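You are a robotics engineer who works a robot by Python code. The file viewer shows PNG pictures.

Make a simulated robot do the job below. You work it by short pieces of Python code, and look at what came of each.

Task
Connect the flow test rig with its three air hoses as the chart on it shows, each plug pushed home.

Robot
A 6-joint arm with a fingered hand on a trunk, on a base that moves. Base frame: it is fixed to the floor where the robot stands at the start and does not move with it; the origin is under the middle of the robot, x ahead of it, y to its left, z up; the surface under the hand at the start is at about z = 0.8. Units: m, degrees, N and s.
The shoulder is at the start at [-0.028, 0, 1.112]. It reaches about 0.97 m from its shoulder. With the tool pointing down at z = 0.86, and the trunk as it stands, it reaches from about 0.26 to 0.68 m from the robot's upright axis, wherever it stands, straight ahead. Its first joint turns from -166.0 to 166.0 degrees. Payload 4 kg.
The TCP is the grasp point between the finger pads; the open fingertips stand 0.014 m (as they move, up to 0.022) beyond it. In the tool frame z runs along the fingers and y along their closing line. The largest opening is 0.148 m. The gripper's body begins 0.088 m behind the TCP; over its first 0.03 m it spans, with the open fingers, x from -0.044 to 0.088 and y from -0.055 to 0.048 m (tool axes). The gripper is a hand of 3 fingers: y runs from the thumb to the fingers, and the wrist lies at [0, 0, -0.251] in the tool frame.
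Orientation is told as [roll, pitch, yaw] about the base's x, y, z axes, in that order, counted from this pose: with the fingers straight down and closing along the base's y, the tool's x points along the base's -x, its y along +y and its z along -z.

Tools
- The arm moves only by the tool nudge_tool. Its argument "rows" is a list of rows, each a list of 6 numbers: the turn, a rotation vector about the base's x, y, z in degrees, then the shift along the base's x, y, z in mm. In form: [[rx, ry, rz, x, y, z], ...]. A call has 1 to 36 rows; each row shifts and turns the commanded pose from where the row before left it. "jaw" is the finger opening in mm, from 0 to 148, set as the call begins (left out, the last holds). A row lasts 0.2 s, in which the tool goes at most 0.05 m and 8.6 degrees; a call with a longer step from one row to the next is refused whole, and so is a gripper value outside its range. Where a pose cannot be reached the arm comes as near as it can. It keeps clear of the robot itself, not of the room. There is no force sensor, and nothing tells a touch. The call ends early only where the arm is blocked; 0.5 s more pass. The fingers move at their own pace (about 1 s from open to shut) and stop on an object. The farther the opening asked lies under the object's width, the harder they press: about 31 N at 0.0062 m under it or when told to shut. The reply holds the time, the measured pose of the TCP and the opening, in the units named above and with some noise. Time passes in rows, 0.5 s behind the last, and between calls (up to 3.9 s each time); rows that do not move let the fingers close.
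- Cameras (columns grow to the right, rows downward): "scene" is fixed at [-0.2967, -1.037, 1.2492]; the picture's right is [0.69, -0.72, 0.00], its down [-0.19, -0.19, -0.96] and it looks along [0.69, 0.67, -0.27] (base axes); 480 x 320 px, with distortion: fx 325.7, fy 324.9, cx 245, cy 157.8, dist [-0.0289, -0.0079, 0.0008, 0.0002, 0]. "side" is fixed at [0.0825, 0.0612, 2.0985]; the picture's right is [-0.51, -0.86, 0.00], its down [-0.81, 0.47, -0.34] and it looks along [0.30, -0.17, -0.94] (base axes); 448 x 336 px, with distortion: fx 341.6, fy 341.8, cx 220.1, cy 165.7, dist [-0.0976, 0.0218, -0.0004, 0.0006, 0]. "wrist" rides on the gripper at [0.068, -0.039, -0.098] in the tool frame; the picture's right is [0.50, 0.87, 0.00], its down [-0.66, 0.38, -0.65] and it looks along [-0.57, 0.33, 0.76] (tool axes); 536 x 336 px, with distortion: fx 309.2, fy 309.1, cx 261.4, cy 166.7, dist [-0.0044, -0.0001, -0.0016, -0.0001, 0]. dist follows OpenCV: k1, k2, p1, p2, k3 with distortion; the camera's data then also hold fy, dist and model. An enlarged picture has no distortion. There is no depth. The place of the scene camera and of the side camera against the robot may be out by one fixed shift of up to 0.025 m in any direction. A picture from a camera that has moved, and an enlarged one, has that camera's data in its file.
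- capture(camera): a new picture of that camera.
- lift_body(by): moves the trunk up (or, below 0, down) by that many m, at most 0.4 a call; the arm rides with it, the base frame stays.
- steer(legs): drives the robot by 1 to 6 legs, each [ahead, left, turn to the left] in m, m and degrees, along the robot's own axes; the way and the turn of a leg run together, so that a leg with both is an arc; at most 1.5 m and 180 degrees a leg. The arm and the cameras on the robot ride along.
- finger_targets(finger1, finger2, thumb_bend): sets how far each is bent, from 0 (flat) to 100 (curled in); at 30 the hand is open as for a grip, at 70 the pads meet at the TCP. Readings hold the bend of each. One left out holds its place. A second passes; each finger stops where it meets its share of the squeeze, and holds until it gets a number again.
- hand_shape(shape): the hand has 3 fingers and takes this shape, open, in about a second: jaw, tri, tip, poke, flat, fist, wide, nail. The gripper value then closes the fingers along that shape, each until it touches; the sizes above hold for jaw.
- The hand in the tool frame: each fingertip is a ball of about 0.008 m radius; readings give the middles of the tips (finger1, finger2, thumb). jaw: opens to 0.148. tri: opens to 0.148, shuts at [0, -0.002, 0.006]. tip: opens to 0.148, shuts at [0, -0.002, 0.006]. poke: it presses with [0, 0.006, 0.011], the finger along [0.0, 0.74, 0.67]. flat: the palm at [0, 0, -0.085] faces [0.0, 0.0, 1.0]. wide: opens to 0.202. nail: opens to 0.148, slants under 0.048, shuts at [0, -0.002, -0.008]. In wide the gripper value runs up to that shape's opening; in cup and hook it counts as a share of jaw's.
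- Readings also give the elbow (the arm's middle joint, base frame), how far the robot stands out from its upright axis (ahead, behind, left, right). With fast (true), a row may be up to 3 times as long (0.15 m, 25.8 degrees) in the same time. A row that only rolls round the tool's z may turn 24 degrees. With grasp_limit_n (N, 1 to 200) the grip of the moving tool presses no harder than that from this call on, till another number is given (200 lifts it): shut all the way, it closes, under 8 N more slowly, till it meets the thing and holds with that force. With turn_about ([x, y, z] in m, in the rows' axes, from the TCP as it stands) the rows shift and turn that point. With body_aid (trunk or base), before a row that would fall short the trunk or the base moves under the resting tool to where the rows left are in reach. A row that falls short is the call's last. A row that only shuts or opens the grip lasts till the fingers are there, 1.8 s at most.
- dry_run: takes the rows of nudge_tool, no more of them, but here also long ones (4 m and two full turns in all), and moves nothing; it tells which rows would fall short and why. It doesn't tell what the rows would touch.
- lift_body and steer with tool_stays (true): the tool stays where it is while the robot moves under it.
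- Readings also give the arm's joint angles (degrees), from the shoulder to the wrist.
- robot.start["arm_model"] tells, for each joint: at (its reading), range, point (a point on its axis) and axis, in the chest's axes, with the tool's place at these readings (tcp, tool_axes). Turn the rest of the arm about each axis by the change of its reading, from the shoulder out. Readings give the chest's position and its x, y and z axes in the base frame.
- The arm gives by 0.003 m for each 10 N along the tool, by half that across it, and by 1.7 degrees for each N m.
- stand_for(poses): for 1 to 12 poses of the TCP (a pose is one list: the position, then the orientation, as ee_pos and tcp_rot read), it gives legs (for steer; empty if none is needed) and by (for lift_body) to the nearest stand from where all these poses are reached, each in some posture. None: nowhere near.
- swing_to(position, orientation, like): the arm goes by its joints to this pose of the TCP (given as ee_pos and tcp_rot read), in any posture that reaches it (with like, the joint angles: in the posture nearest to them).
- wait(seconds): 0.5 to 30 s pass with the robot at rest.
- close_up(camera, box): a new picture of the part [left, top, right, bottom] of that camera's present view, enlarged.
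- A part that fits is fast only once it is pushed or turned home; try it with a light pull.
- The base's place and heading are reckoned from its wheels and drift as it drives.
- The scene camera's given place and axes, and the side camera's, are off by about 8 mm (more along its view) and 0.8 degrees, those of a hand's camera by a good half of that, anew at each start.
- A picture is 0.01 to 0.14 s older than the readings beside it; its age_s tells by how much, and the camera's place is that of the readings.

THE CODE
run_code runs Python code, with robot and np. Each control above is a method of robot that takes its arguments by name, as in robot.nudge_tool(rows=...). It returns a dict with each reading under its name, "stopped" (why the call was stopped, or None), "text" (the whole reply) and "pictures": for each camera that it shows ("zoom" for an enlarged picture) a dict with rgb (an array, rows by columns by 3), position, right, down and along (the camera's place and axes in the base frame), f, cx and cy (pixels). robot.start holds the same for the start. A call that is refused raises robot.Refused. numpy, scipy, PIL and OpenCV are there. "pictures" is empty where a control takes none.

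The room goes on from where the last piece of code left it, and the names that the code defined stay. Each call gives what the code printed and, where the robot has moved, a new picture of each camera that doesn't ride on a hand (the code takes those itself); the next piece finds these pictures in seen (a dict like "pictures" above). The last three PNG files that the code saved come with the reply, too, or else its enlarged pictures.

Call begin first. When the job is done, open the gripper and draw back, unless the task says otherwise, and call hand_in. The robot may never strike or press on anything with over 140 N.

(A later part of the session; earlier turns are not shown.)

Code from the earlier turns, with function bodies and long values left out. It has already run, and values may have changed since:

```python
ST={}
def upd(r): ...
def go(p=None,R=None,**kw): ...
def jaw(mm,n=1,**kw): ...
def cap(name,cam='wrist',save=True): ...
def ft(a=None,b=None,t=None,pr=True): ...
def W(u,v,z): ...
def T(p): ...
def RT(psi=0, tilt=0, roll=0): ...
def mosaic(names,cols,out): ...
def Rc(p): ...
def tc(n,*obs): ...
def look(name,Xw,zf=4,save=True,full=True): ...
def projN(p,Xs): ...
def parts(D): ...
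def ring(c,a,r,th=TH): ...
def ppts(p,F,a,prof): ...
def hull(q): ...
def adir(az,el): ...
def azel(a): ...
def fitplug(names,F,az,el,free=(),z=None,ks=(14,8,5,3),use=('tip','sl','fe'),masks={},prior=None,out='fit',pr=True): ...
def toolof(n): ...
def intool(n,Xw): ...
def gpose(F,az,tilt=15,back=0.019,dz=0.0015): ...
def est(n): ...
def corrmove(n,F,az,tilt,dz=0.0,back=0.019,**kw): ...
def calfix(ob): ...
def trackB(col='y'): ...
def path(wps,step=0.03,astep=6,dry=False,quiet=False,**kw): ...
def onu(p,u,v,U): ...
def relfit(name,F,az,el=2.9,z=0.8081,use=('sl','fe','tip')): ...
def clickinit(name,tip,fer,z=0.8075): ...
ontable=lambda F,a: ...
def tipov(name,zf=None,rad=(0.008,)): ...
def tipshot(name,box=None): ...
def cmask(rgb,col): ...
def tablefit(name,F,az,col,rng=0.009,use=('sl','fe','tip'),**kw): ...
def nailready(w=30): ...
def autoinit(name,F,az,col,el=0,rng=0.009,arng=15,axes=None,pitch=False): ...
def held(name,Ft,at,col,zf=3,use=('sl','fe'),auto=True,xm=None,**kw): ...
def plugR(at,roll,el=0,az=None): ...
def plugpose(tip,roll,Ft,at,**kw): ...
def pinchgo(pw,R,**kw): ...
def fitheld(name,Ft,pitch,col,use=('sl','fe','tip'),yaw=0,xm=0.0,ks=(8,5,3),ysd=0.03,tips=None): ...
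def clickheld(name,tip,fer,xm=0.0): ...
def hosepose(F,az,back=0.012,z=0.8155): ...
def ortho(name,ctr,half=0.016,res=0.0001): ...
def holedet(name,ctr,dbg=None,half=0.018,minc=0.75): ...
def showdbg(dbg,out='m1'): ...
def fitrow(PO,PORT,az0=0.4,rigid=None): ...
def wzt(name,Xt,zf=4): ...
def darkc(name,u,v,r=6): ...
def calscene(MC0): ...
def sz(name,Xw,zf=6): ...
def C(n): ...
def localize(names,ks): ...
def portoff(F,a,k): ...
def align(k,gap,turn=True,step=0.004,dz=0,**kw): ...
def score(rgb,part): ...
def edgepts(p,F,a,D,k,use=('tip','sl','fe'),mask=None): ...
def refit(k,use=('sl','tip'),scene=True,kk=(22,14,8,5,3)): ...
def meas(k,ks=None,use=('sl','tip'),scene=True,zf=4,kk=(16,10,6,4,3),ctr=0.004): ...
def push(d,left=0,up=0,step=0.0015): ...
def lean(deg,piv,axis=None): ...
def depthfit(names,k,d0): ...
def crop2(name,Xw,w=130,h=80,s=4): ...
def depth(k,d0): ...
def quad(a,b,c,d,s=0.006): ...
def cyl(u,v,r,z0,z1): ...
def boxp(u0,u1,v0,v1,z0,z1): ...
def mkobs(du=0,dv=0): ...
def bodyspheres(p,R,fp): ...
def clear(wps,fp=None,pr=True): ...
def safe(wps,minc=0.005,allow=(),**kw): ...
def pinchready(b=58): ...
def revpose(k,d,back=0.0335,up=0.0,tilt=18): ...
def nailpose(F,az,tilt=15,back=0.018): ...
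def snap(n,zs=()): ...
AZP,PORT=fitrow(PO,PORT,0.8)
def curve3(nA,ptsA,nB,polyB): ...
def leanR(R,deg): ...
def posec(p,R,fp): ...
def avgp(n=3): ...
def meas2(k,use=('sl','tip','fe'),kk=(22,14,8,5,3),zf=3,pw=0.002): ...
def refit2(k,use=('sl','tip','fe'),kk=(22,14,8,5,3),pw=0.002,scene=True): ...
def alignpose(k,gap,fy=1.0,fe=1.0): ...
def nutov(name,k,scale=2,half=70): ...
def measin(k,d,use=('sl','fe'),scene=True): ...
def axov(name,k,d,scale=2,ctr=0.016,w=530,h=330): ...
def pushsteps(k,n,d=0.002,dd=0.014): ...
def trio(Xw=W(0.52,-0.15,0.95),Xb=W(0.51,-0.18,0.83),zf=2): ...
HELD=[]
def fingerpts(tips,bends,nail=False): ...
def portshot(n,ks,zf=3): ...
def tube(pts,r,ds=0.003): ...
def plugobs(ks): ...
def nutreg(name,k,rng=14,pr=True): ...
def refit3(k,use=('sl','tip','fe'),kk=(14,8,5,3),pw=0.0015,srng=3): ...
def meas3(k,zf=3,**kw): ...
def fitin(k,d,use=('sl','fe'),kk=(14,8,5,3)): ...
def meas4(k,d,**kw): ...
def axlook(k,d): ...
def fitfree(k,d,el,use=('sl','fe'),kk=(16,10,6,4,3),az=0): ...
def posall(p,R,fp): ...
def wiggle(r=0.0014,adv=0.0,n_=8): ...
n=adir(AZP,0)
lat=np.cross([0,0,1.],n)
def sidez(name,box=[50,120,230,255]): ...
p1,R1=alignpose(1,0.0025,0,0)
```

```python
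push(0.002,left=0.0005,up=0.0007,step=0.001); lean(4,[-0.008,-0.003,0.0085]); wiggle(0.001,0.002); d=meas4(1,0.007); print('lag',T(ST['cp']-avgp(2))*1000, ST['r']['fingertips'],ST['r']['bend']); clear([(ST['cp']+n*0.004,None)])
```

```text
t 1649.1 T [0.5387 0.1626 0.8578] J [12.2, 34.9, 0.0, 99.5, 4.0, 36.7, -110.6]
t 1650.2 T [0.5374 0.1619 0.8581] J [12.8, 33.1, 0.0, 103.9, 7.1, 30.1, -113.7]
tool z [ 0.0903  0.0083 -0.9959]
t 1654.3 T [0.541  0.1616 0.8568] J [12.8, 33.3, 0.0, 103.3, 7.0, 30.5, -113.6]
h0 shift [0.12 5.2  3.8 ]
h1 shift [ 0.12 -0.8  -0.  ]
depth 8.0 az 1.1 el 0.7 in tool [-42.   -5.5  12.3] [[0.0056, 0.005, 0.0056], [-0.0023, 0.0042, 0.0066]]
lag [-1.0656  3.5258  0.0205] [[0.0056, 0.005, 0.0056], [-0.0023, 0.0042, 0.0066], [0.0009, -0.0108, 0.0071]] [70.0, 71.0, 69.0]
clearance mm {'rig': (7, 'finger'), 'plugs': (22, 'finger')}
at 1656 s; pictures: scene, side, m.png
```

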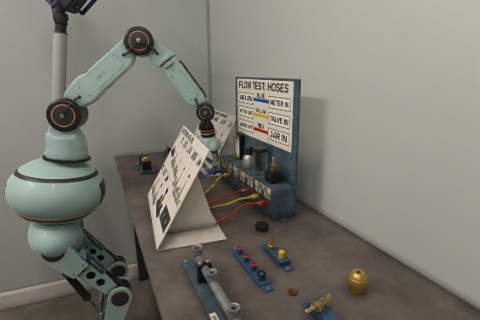

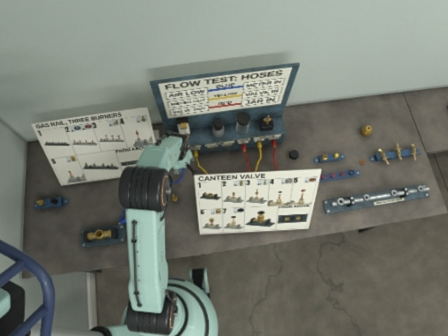

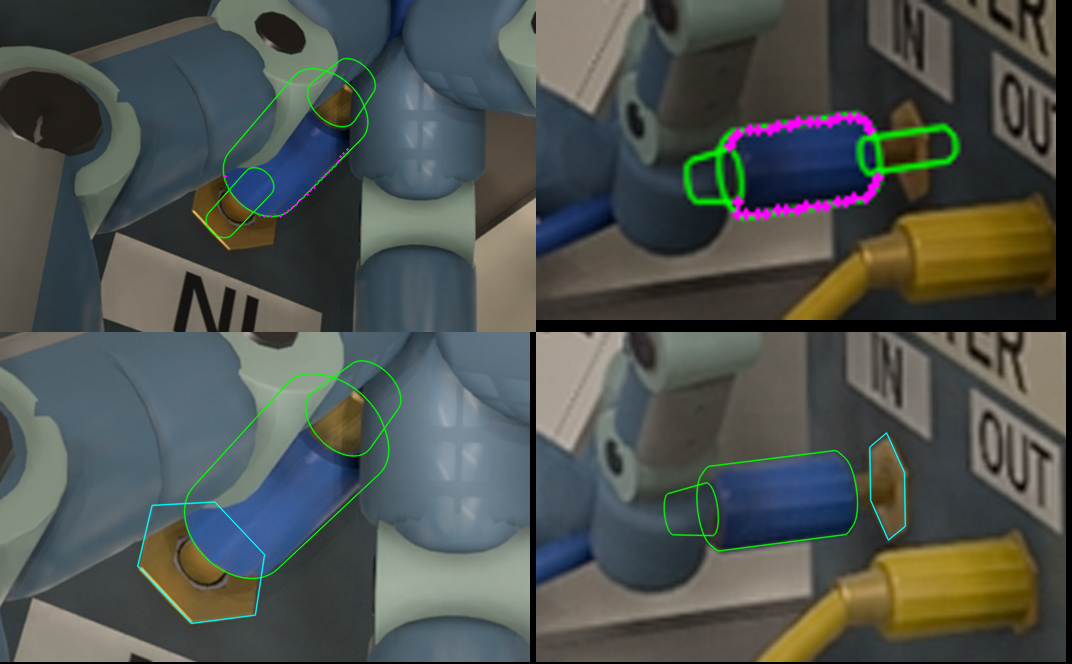

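```python
lean(4,[-0.008,-0.003,0.0085]); push(0,left=0.0008,up=0.0004); wiggle(0.001,0.0025); push(0.001); d=meas4(1,0.011); print('lag',T(ST['cp']-avgp(2))*1000, ST['r']['fingertips'],ST['r']['bend']); clear([(ST['cp']+n*0.004,None)])
```

```text
t 1656.8 T [0.5391 0.1633 0.8581] J [13.1, 31.9, 0.0, 107.2, 10.4, 24.3, -116.9]
tool z [ 0.1596  0.0091 -0.9871]
t 1657.3 T [0.5391 0.1635 0.8583] J [13.0, 31.8, 0.0, 107.2, 10.3, 24.4, -116.7]
t 1661.6 T [0.5425 0.1625 0.8578] J [13.0, 32.1, 0.0, 106.6, 10.1, 24.8, -116.6]
t 1662.1 T [0.5427 0.1643 0.8578] J [12.9, 32.3, 0.0, 106.3, 10.1, 24.9, -116.5]
h0 shift [ 0.1 -5.4  6.4]
h1 shift [ 0.19 -1.2  -0.  ]
depth 10.9 az -0.9 el 1.9 in tool [-40.3  -4.8  14. ] [[0.0062, 0.0058, 0.004], [-0.0023, 0.0042, 0.0066]]
lag [ 0.2634  1.7539 -1.3224] [[0.0062, 0.0058, 0.004], [-0.0023, 0.0042, 0.0066], [0.0009, -0.0108, 0.0071]] [70.0, 71.0, 69.0]
clearance mm {'rig': (7, 'finger'), 'plugs': (22, 'finger')}
at 1664 s; pictures: scene, side, m.png
```

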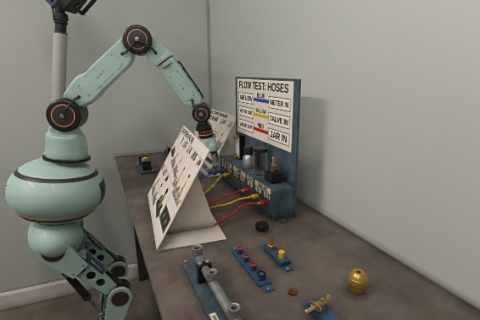

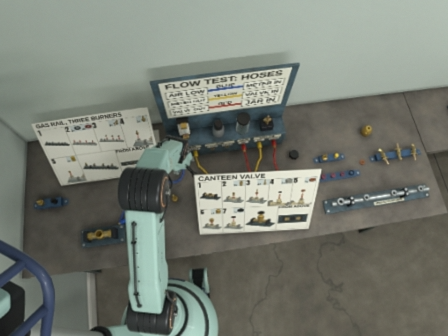

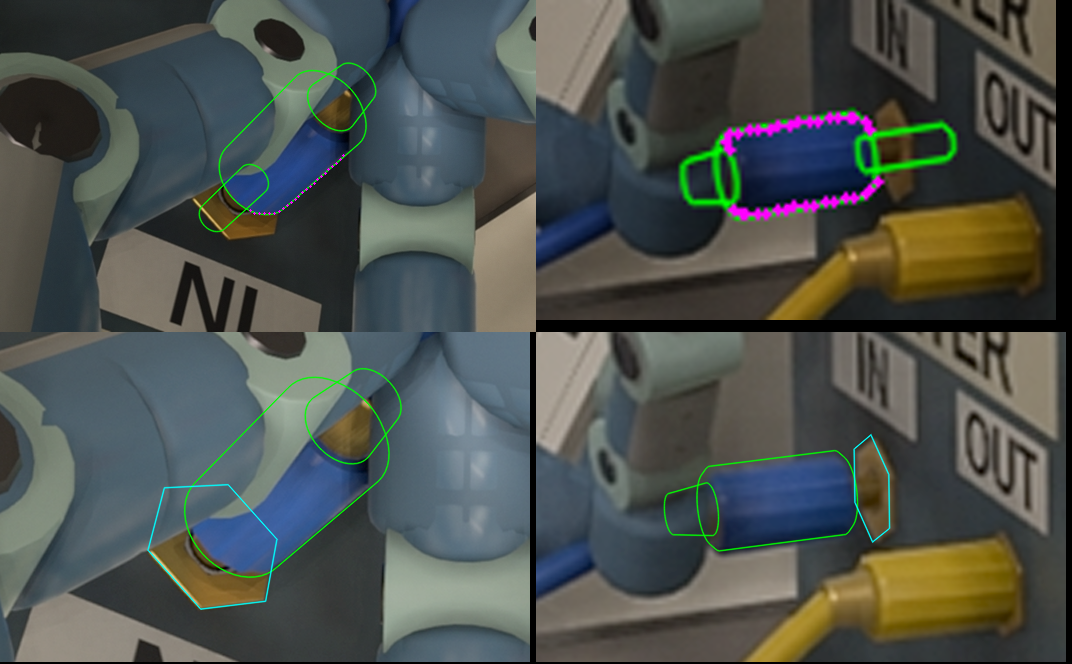

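```python
lean(3,[-0.008,-0.003,0.0085]); push(0,up=0.0005); wiggle(0.0008,0.002); push(0.0015); d=meas4(1,0.013); print('lag',T(ST['cp']-avgp(2))*1000, ST['r']['fingertips'],ST['r']['bend']); clear([(ST['cp']+n*0.004,None)])
```

```text
t 1664.3 T [0.5421 0.1648 0.8573] J [13.3, 31.4, 0.0, 108.9, 14.9, 20.7, -121.4]
tool z [ 0.211   0.0097 -0.9774]
t 1664.8 T [0.5437 0.1637 0.8559] J [13.3, 31.4, 0.0, 109.0, 14.8, 20.7, -121.3]
t 1667.4 T [0.5428 0.1644 0.8572] J [13.3, 31.3, 0.0, 108.9, 14.7, 20.8, -121.2]
t 1667.8 T [0.5435 0.1652 0.8594] J [13.2, 31.4, 0.0, 108.6, 14.4, 21.1, -120.8]
h0 shift [0.08 4.6  6.2 ]
h1 shift [ 0.2 -1.  -0. ]
depth 11.5 az -1.0 el 0.3 in tool [-39.1  -8.2  15.9] [[0.0051, 0.0059, 0.0044], [-0.0019, 0.0052, 0.0058]]
lag [ 2.6096  0.821  -2.8275] [[0.005, 0.0054, 0.0054], [-0.0019, 0.0052, 0.0058], [-0.0001, -0.0116, 0.0057]] [70.0, 71.0, 69.0]
clearance mm {'rig': (4, 'finger'), 'plugs': (20, 'finger')}
at 1669 s; pictures: scene, side, m.png
```

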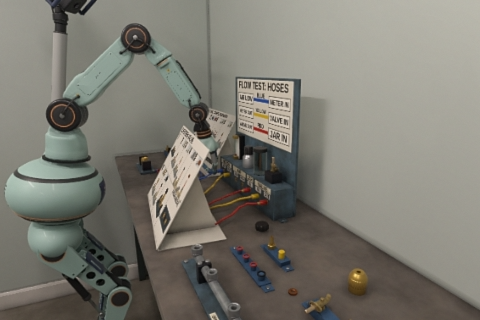

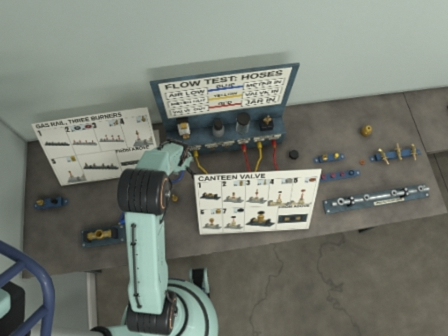

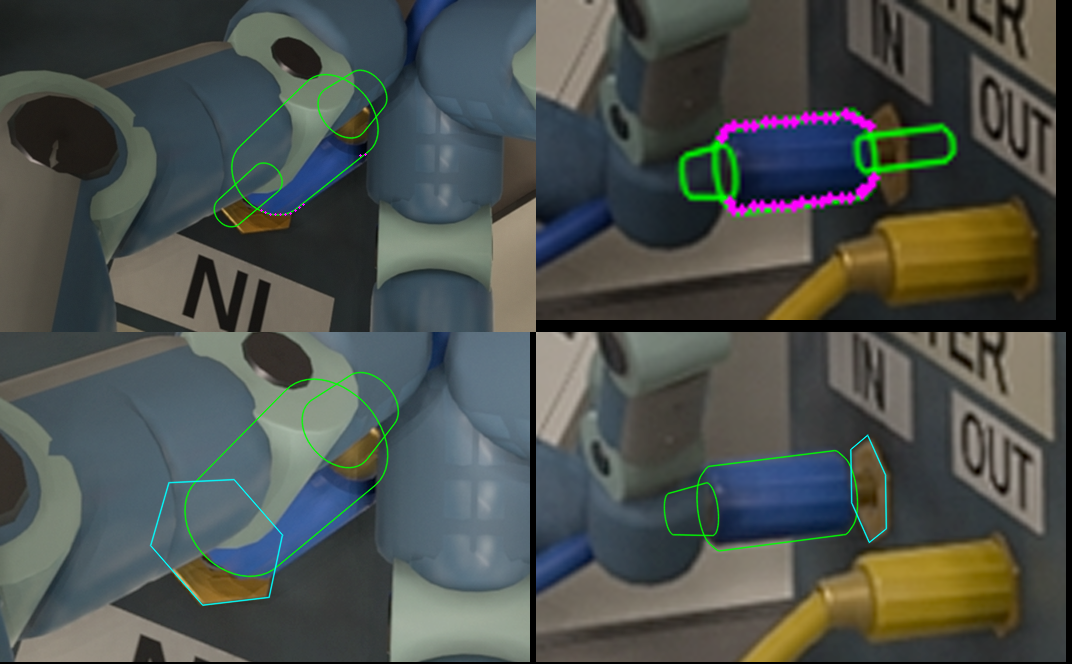

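```python
push(-0.003,up=-0.0008,step=0.001)
jaw(6,3,grasp_limit_n=5); jaw(11,3); wzt('g0',[-0.025,-0.003,0.01],3)
push(-0.004,step=0.002); jaw(17,3); wzt('g1',[-0.025,-0.003,0.01],3); sz('g2',PORT[1]-n*0.03,6); cap('g3',save=False)
mosaic(['g0','g1','g2','g3'],2,'m'); print(ST['r']['fingertips'])
```

```text
t 1670.3 T [0.5438 0.1637 0.8564] J [13.3, 31.4, 0.0, 108.9, 14.9, 20.7, -121.4]
t 1673.7 T [0.5403 0.1641 0.8581] J [13.4, 31.0, 0.0, 109.8, 15.5, 20.1, -122.2]
[[0.0148, 0.0095, 0.0052], [-0.014, 0.0072, 0.0057], [-0.0003, -0.016, 0.0057]]
at 1675 s; pictures: scene, side, m.png
```

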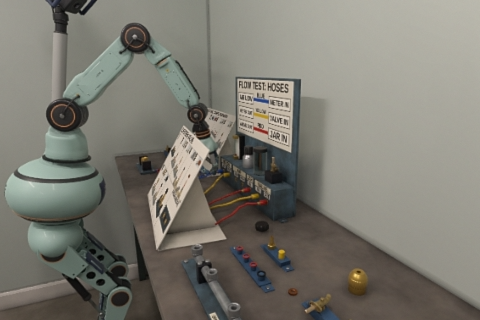

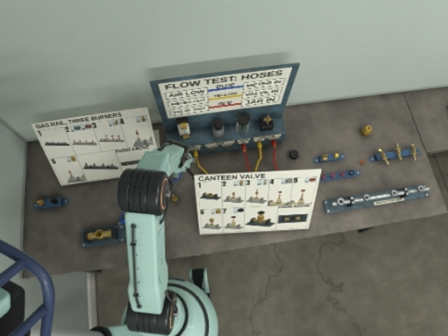

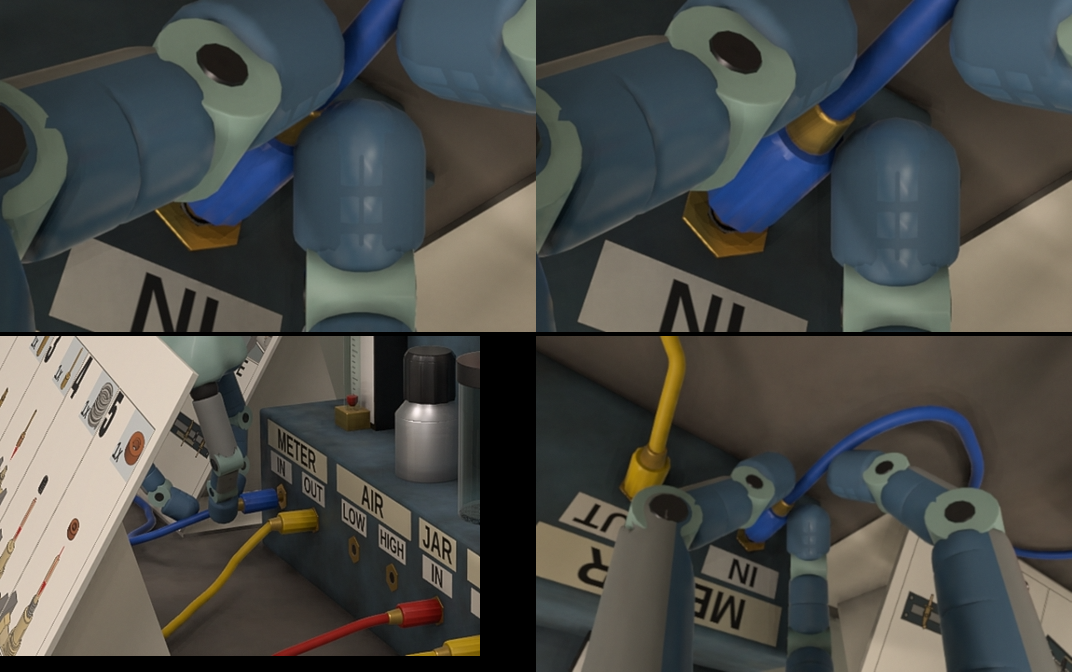

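```python
plugobs([1,2,5,6,7])
safe([(ST['cp']+[0,0,0.022]-n*0.003,None),(W(0.525,0.165,0.90),RT(90,0))],step=0.008,allow=('plugs',))
safe([(W(0.522,0.17,0.905),RT(30,0)),(W(0.516,0.165,0.95),RT(0,0))],step=0.012,astep=8)
robot.nudge_tool(rows=[[0]*6],grasp_limit_n=200); pinchready(62)
p1,R1=revpose(1,0.011,back=0.033,up=0.04); p2,R2=revpose(1,0.011,back=0.033,up=0.022)
w=[(W(0.516,0.16,0.95),RT(-60,0)),(W(0.516,0.16,0.95),RT(-120,0)),(W(0.52,0.16,0.95),RT(-179,0)),(p1,R1),(p2,R2)]
safe(w,step=0.012,astep=8,allow=('plugs',))
d,o=measin(1,0.011)
```

```text
clearance mm {'rig': (7, 'finger'), 'plugs': (5, 'finger')}
every row is in reach
t 1676.7 T [0.525  0.1639 0.9005] J [12.3, 29.1, 0.0, 101.8, 2.8, 40.8, -104.2]
clearance mm {'rig': (23, 'finger'), 'shelf': (19, 'finger')}
every row is in reach
t 1679.4 T [0.5149 0.1648 0.9499] J [12.6, 23.2, 0.0, 102.6, 2.2, 46.0, -14.0]
[62.0, 62.0, 99.0] [[0.0203, 0.0123, 0.006], [-0.0201, 0.0122, 0.0061], [0.0001, 0.0281, -0.0386]]
clearance mm {'rig': (23, 'finger'), 'shelf': (14, 'camera'), 'plugs': (19, 'finger')}
every row is in reach
t 1689.9 T [0.5578 0.1592 0.88  ] J [14.1, 28.6, 0.0, 110.9, 23.4, 16.2, 144.3]
ports seen [] dp [0. 0. 0.]
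depth 11.4 az -0.3 el 1.6 | grip point is: ahead -2.0 left 2.6 up -23.1 [[0.0203, 0.0123, 0.006], [-0.0201, 0.0122, 0.0061], [0.0001, 0.0281, -0.0386]] lag [-0.6  0.8  0.3]
at 1690 s; pictures: scene, side, m1.png
```

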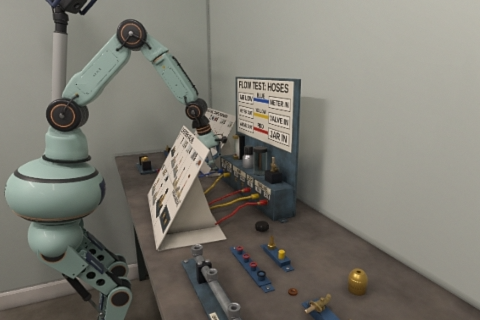

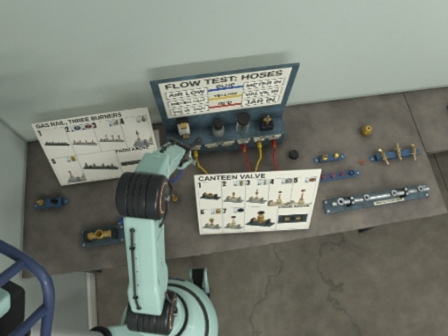

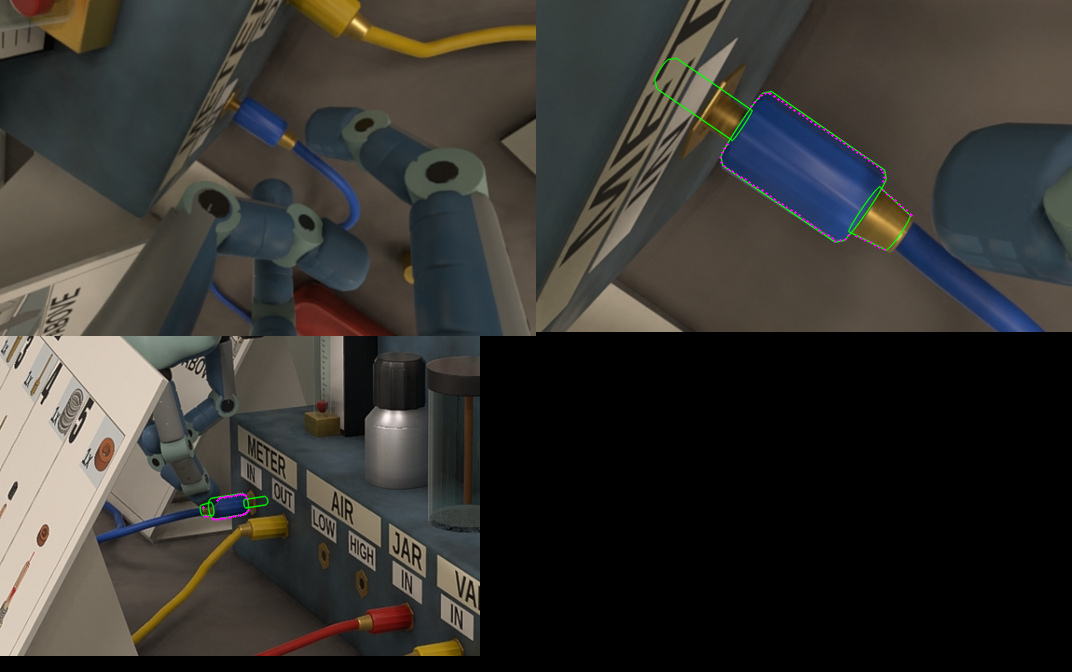

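```python
go(ST['cp']+n*(-0.001)+lat*(0.0018)+[0,0,-0.0235],None,step=0.004)
ft(65.5,65.5); look('c0',PORT[1]-n*0.032,3,save=False); ft(67.5,67.5); look('c1',PORT[1]-n*0.032,3,save=False)
ft(69,69); look('c2',PORT[1]-n*0.032,3,save=False); sz('c3',PORT[1]-n*0.03,6)
mosaic(['c0','c1','c2','c3'],2,'m1'); axlook(1,0.0114); print(T(avgp(2)))
```

```text
t 1691.9 T [0.5573 0.1607 0.8577] J [13.7, 31.2, 0.0, 111.1, 27.5, 13.6, 140.4]
(65.5, 65.5, None) 0.0358 [65.0, 65.0, 99.0] [[0.0153, 0.0086, 0.006], [-0.015, 0.009, 0.0056], [0.0001, 0.0281, -0.0386]] None
(67.5, 67.5, None) 0.0351 [67.0, 67.0, 100.0] [[0.0113, 0.0073, 0.0062], [-0.012, 0.0078, 0.006], [0.0001, 0.0281, -0.0386]] None
(69, 69, None) 0.0376 [68.0, 68.0, 100.0] [[0.0088, 0.0052, 0.0057], [-0.0102, 0.0052, 0.0068], [-0.0007, 0.0277, -0.0401]] None
tips [[0.0091, 0.0039, 0.0063], [-0.0102, 0.0052, 0.0068]] [69.0, 68.0, 100.0] cmd [0.5562 0.162  0.8571] lag [-1.8  0.6 -1.2]
[0.5581 0.1614 0.8583]
at 1697 s; pictures: scene, side, m1.png, m.png
```

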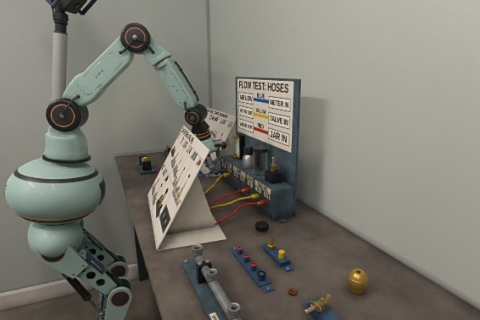

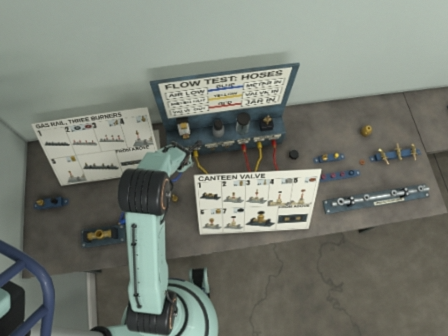

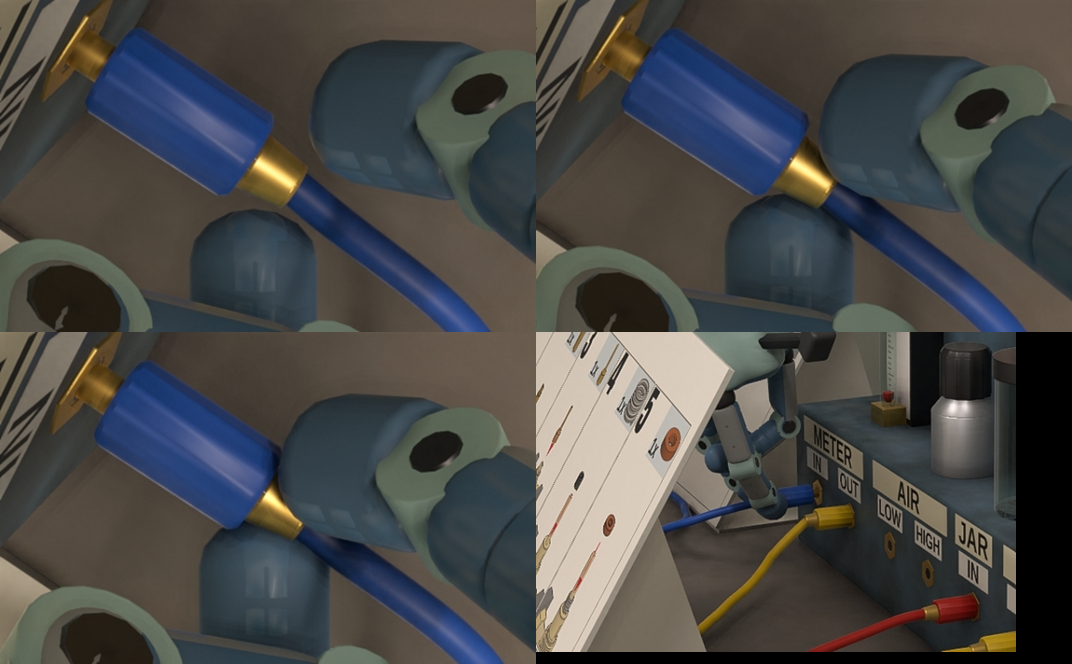

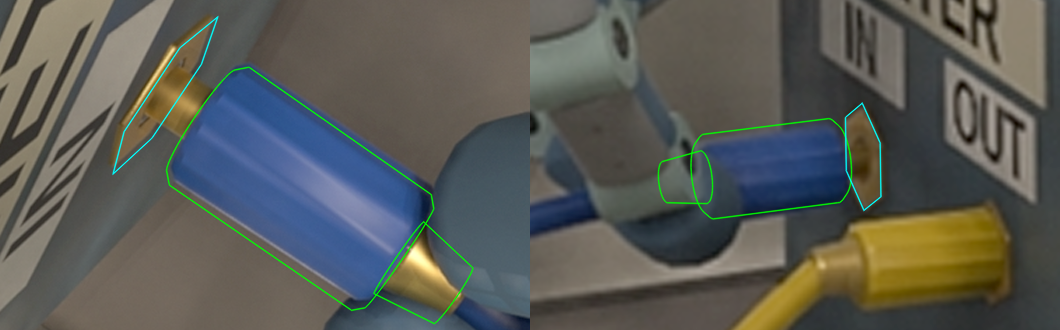

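```python
push(0.002,up=-0.0012,step=0.001); ft(73,73); pushsteps(1,4,0.002,0.014)
```

```text
t 1698.4 T [0.56   0.1615 0.8571] J [13.8, 31.4, 0.0, 110.8, 27.2, 13.7, 140.6]
(73, 73, None) 0.0356 [69.0, 69.0, 100.0] [[0.0095, 0.0023, 0.0048], [-0.0094, 0.004, 0.0058], [0.0006, 0.0284, -0.0382]] None
cmd 0.5602 lag [ 2.1  1.1 -0.6] [[0.0089, 0.0044, 0.0047], [-0.0094, 0.004, 0.0058]] [69.0, 69.0, 100.0]
cmd 0.5622 lag [ 3.4  2.5 -0.3] [[0.0079, 0.0057, 0.0055], [-0.0099, 0.0056, 0.0057]] [69.0, 69.0, 100.0]
cmd 0.5642 lag [ 4.6  2.2 -1.2] [[0.0086, 0.0064, 0.0043], [-0.0091, 0.0055, 0.0055]] [69.0, 68.0, 100.0]
cmd 0.5662 lag [ 4.9  2.5 -0.3] [[0.0093, 0.0068, 0.0061], [-0.009, 0.0075, 0.0065]] [68.0, 68.0, 100.0]
tips [[0.0093, 0.0068, 0.0061], [-0.009, 0.0075, 0.0065]] [68.0, 68.0, 100.0] cmd [0.5662 0.1621 0.8559] lag [ 4.6  2.2 -0.3]
at 1708 s; pictures: scene, side, m1.png, m.png
```

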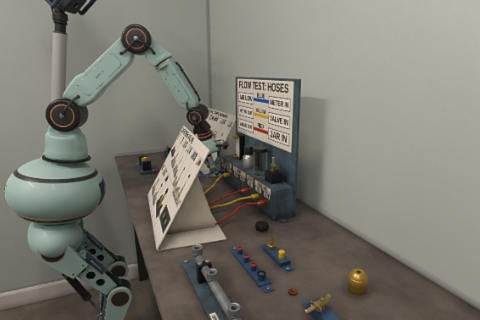

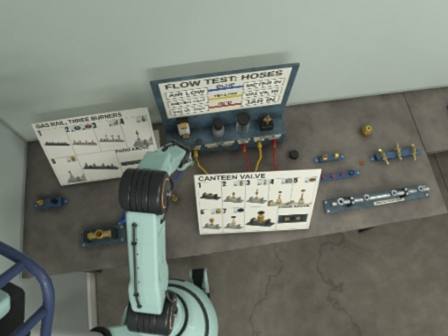

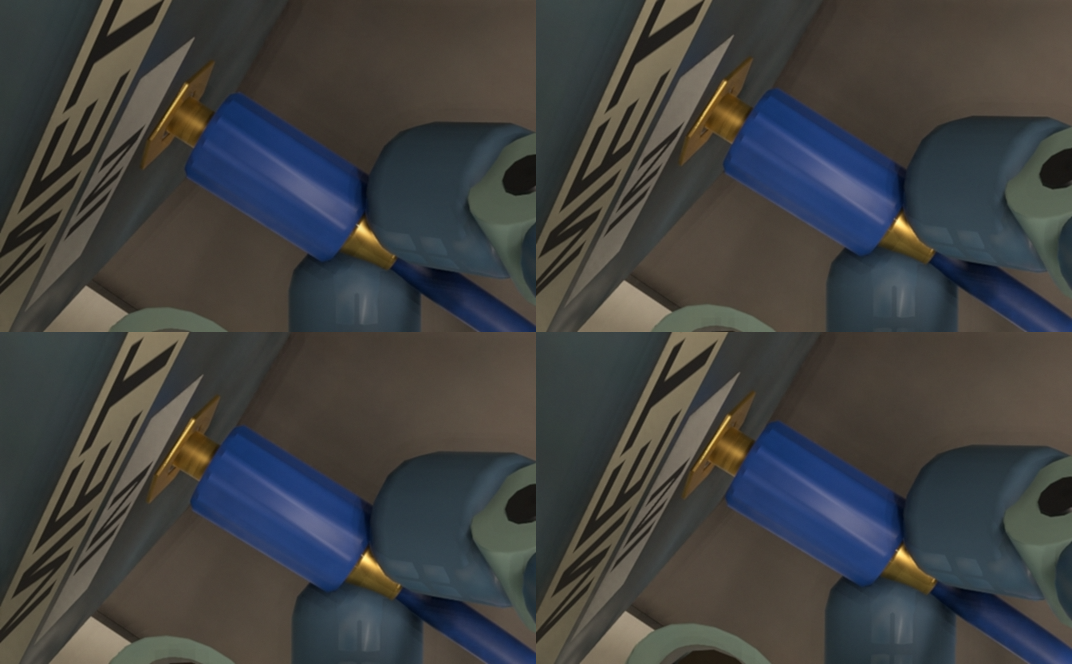

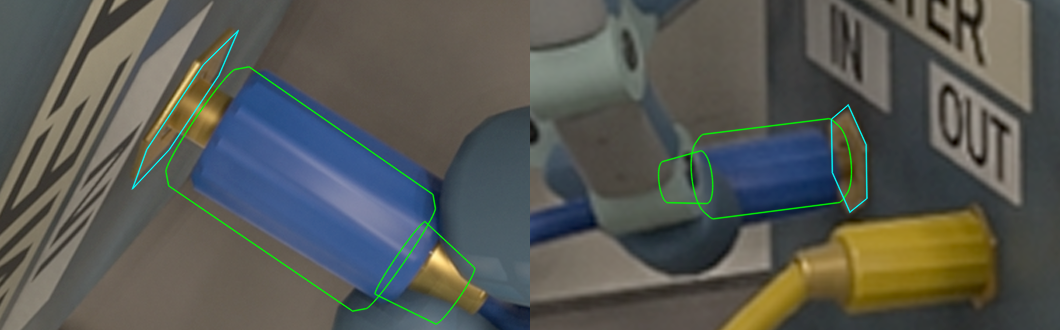

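```python
d=meas4(1,0.0116)
```

```text
h0 shift [ 0.1 -3.   6.6]
h1 shift [ 0.19 -0.2  -0.2 ]
depth 12.0 az -0.3 el 0.5 in tool [  0.5 -22.3  14.2] [[0.0093, 0.0068, 0.0061], [-0.009, 0.0075, 0.0065]]
at 1708 s; pictures: scene, side, m.png
```

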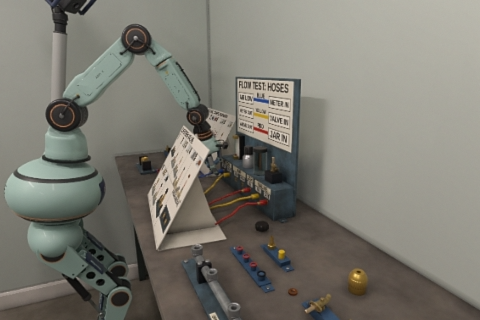

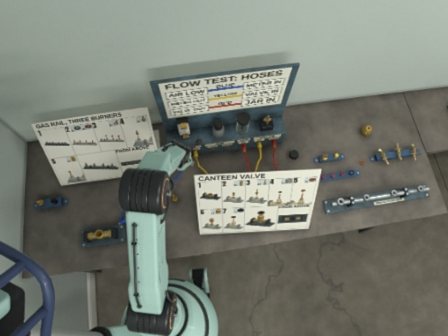

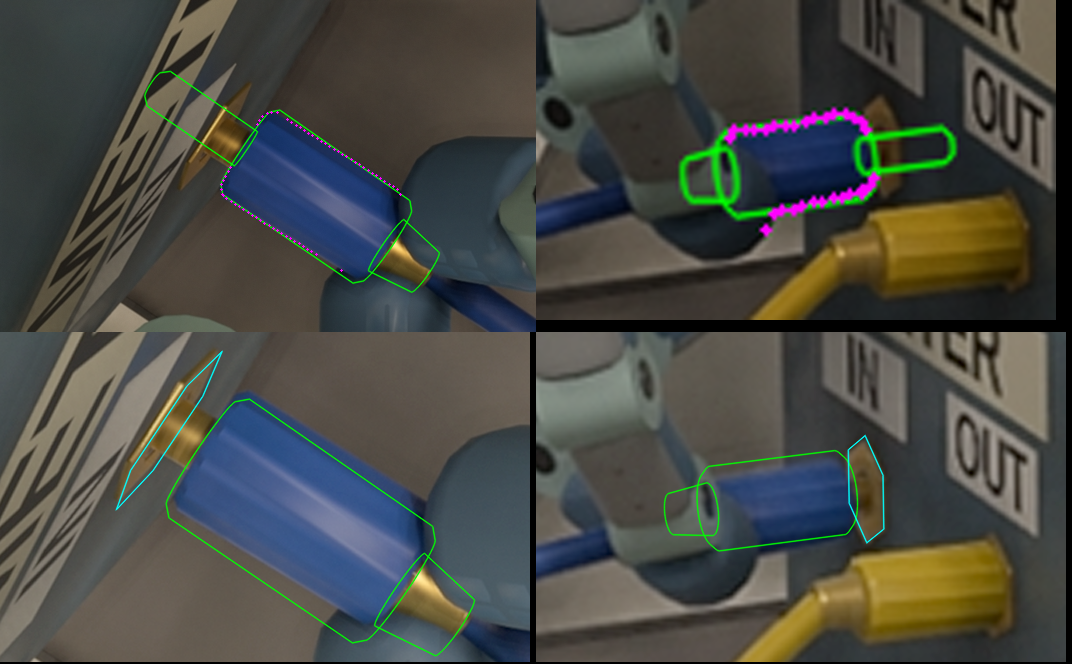

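```python
push(0,left=0.0005,up=0.0004); wiggle(0.0009,0.0); look('c0',PORT[1]-n*0.014,3,save=False); mosaic(['c0'],1,'m2'); pushsteps(1,1,0.0015,0.014)
```

```text
t 1708.5 T [0.5616 0.1602 0.8563] J [13.6, 31.9, 0.0, 109.6, 25.2, 14.7, 142.7]
t 1711.0 T [0.5615 0.1596 0.857 ] J [13.6, 32.0, 0.0, 109.5, 25.2, 14.7, 142.7]
cmd 0.5677 lag [ 5.9  2.9 -0.7] [[0.0093, 0.0068, 0.0061], [-0.009, 0.0075, 0.0065]] [68.0, 68.0, 100.0]
tips [[0.0093, 0.0068, 0.0061], [-0.009, 0.0075, 0.0065]] [68.0, 68.0, 100.0] cmd [0.5677 0.1626 0.8563] lag [ 5.7  3.  -0.8]
at 1714 s; pictures: scene, side, m2.png, m1.png, m.png
```

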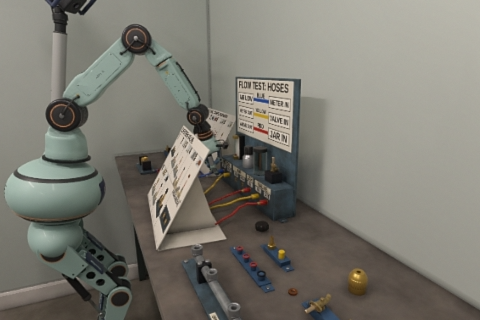

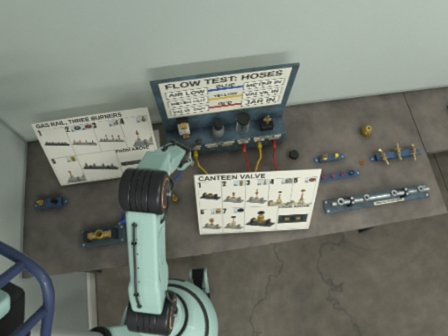

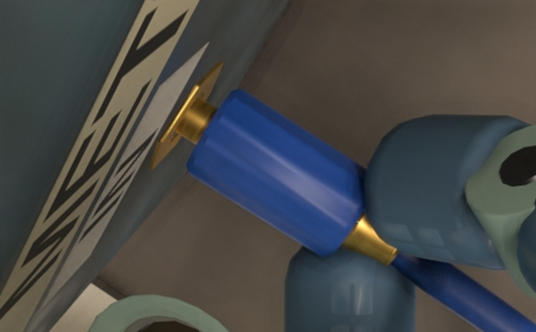

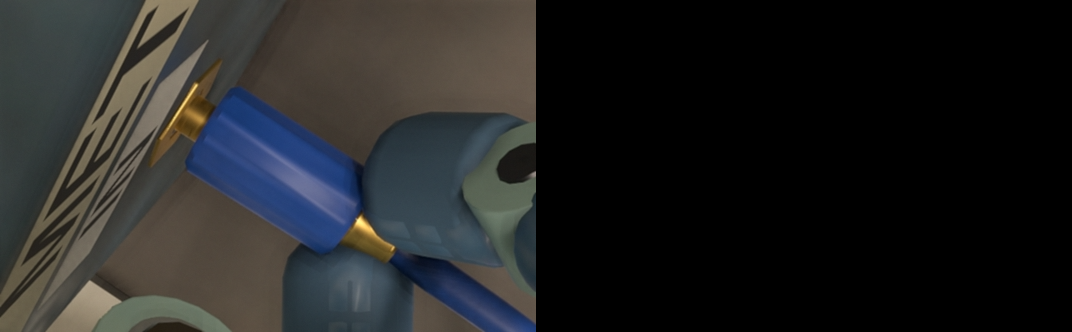

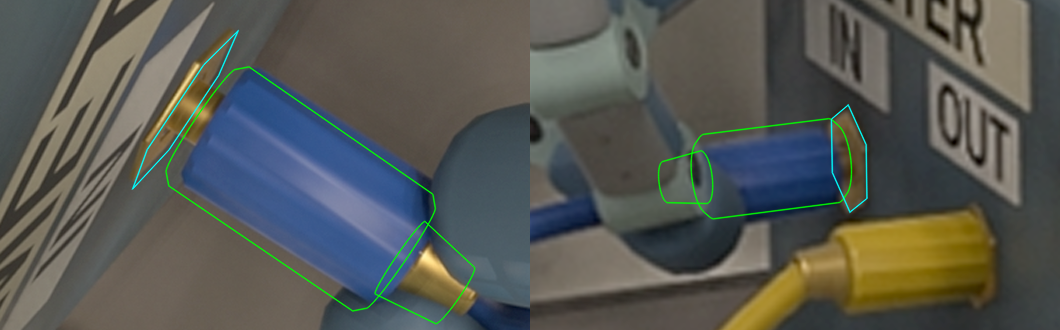

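```python
push(0,left=0.0013,step=0.0005); pushsteps(1,2,0.0012,0.016)
```

```text
t 1714.9 T [0.5635 0.1603 0.8566] J [13.4, 32.0, 0.0, 109.4, 24.7, 14.7, 143.5]
cmd 0.5689 lag [3.3 2.9 0.5] [[0.0109, 0.0057, 0.0046], [-0.0097, 0.0056, 0.006]] [68.0, 68.0, 100.0]
cmd 0.5701 lag [4.1 2.5 0.6] [[0.0109, 0.0057, 0.0046], [-0.0094, 0.0062, 0.0054]] [69.0, 68.0, 100.0]
tips [[0.0083, 0.0062, 0.005], [-0.0088, 0.0059, 0.0061]] [69.0, 68.0, 100.0] cmd [0.5701 0.164  0.8563] lag [4.1 2.5 0.6]
at 1720 s; pictures: scene, side, m1.png, m.png
```

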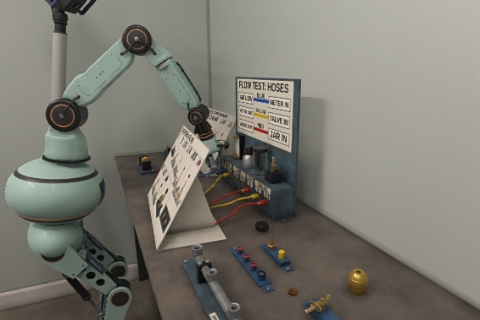

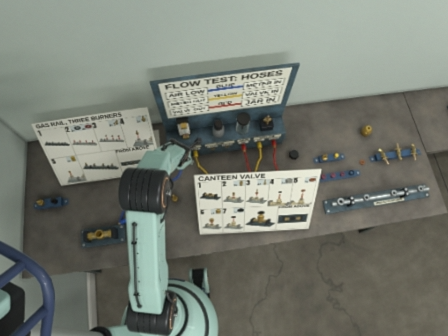

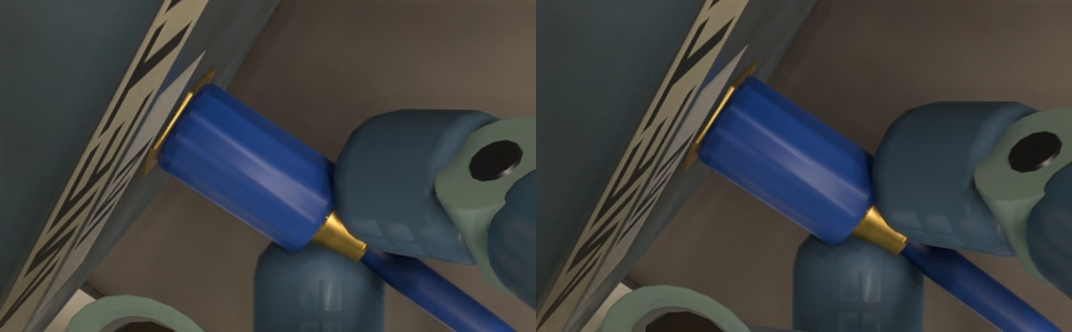

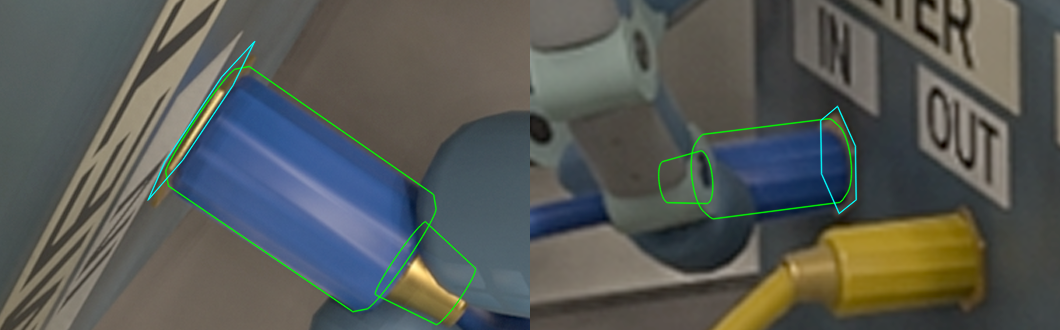

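```python
pushsteps(1,1,0.0012,0.016); mosaic(['s0'],1,'m2')
push(-0.007,left=-0.0018,step=0.001); pushsteps(1,2,-0.004,0.016)
```

```text
cmd 0.5713 lag [ 5.   1.8 -0.3] [[0.0083, 0.0062, 0.005], [-0.0086, 0.0068, 0.0062]] [69.0, 68.0, 100.0]
tips [[0.0083, 0.0062, 0.005], [-0.0086, 0.0068, 0.0062]] [69.0, 68.0, 100.0] cmd [0.5713 0.164  0.8563] lag [ 5.1  1.5 -0.7]
t 1725.1 T [0.5645 0.1609 0.8561] J [13.6, 32.0, 0.0, 109.6, 25.8, 14.4, 142.2]
cmd 0.5603 lag [-0.6  1.8 -0.4] [[0.009, 0.0021, 0.0042], [-0.0103, 0.0023, 0.0054]] [70.0, 70.0, 100.0]
cmd 0.5563 lag [-2.7  0.7  0.6] [[0.0091, -0.0004, 0.0041], [-0.0088, -0.0007, 0.0036]] [70.0, 71.0, 100.0]
tips [[0.0091, -0.0004, 0.0041], [-0.0088, -0.0007, 0.0036]] [70.0, 71.0, 100.0] cmd [0.5563 0.162  0.8563] lag [-2.7  0.6  0.7]
at 1731 s; pictures: scene, side, m2.png, m1.png, m.png
```

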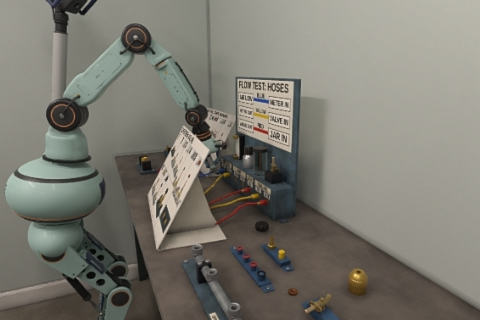

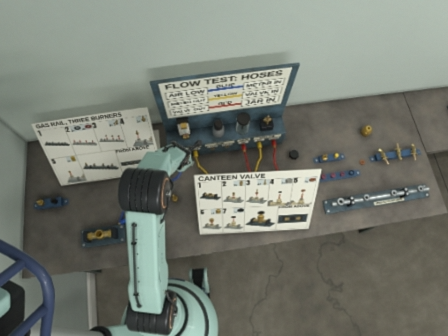

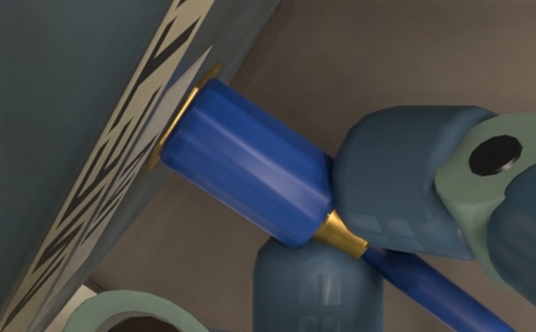

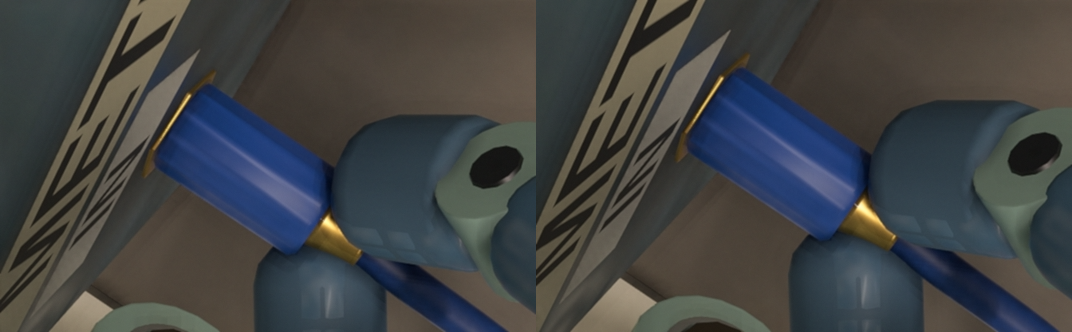

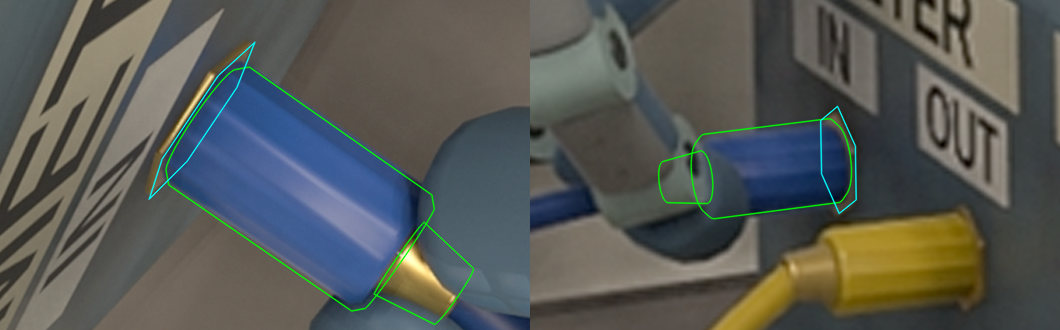

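```python
push(0.003,step=0.001); ft(66,66); ft(62,62)
go(ST['cp']-n*0.004+[0,0,0.04],None,step=0.008); d=depth(1,0.016)
w=[(W(0.52,0.16,0.95),RT(-179,0)),(W(0.516,0.16,0.95),RT(-120,0)),(W(0.516,0.16,0.95),RT(-60,0)),(W(0.516,0.17,0.96),RT(0,0))]
safe(w,step=0.015,astep=8)
ft(50,50,None); ft(None,None,50); jaw(40,2)
sidez('s1',[40,130,200,250])
safe([(W(0.47,0.28,0.96),RT(0,0))],step=0.025); cap('b0',save=False)
safe([(W(0.41,0.49,0.94),RT(0,0))],step=0.025)
upd(robot.wait(seconds=0.5)); cap('b1',save=False); look('b2',W(0.385,0.44,0.807),3,save=False); mosaic(['s1','b0','b1','b2'],2,'m')
```

```text
t 1731.6 T [0.5588 0.1615 0.8568] J [13.7, 31.6, 0.0, 110.6, 27.2, 13.7, 140.7]
(66, 66, None) 0.0371 [66.0, 66.0, 100.0] [[0.0142, 0.0063, 0.0059], [-0.0141, 0.0071, 0.0069], [0.0005, 0.0283, -0.0405]] None
(62, 62, None) 0.0366 [62.0, 62.0, 100.0] [[0.0203, 0.0106, 0.0059], [-0.0209, 0.0109, 0.0059], [-0.0003, 0.0285, -0.0375]] None
t 1735.4 T [0.5586 0.162  0.8994] J [13.9, 26.2, 0.0, 111.2, 20.8, 17.9, 147.2]
depth 15.1 mm (sleeve to nut 0.9) dz -0.1 tcp [0.5585 0.1621 0.899 ] cmd [0.5553 0.162  0.8963] [[0.0203, 0.0106, 0.0059], [-0.0209, 0.0109, 0.0059], [-0.0003, 0.0285, -0.0375]]
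clearance mm {'shelf': (14, 'camera')}
every row is in reach
t 1742.2 T [0.5165 0.1693 0.9617] J [12.1, 22.4, 0.0, 101.6, 2.1, 48.1, -13.6]
(50, 50, None) 0.0441 [50.0, 50.0, 100.0] [[0.0378, 0.0226, 0.0064], [-0.0388, 0.0212, 0.0057], [-0.0003, 0.0285, -0.0375]] None
(None, None, 50) 0.0503 [50.0, 50.0, 56.0] [[0.038, 0.022, 0.0056], [-0.0388, 0.0212, 0.0057], [-0.0003, -0.0311, 0.0043]] None
every row is in reach
t 1746.9 T [0.4721 0.2781 0.961 ] J [-1.2, 15.5, 0.0, 113.1, -0.6, 43.2, 1.6]
every row is in reach
t 1749.0 T [0.415  0.4897 0.942 ] J [-30.2, 18.5, 0.0, 114.2, -6.7, 40.5, 35.0]
at 1750 s; pictures: scene, side, m1.png, m.png
```

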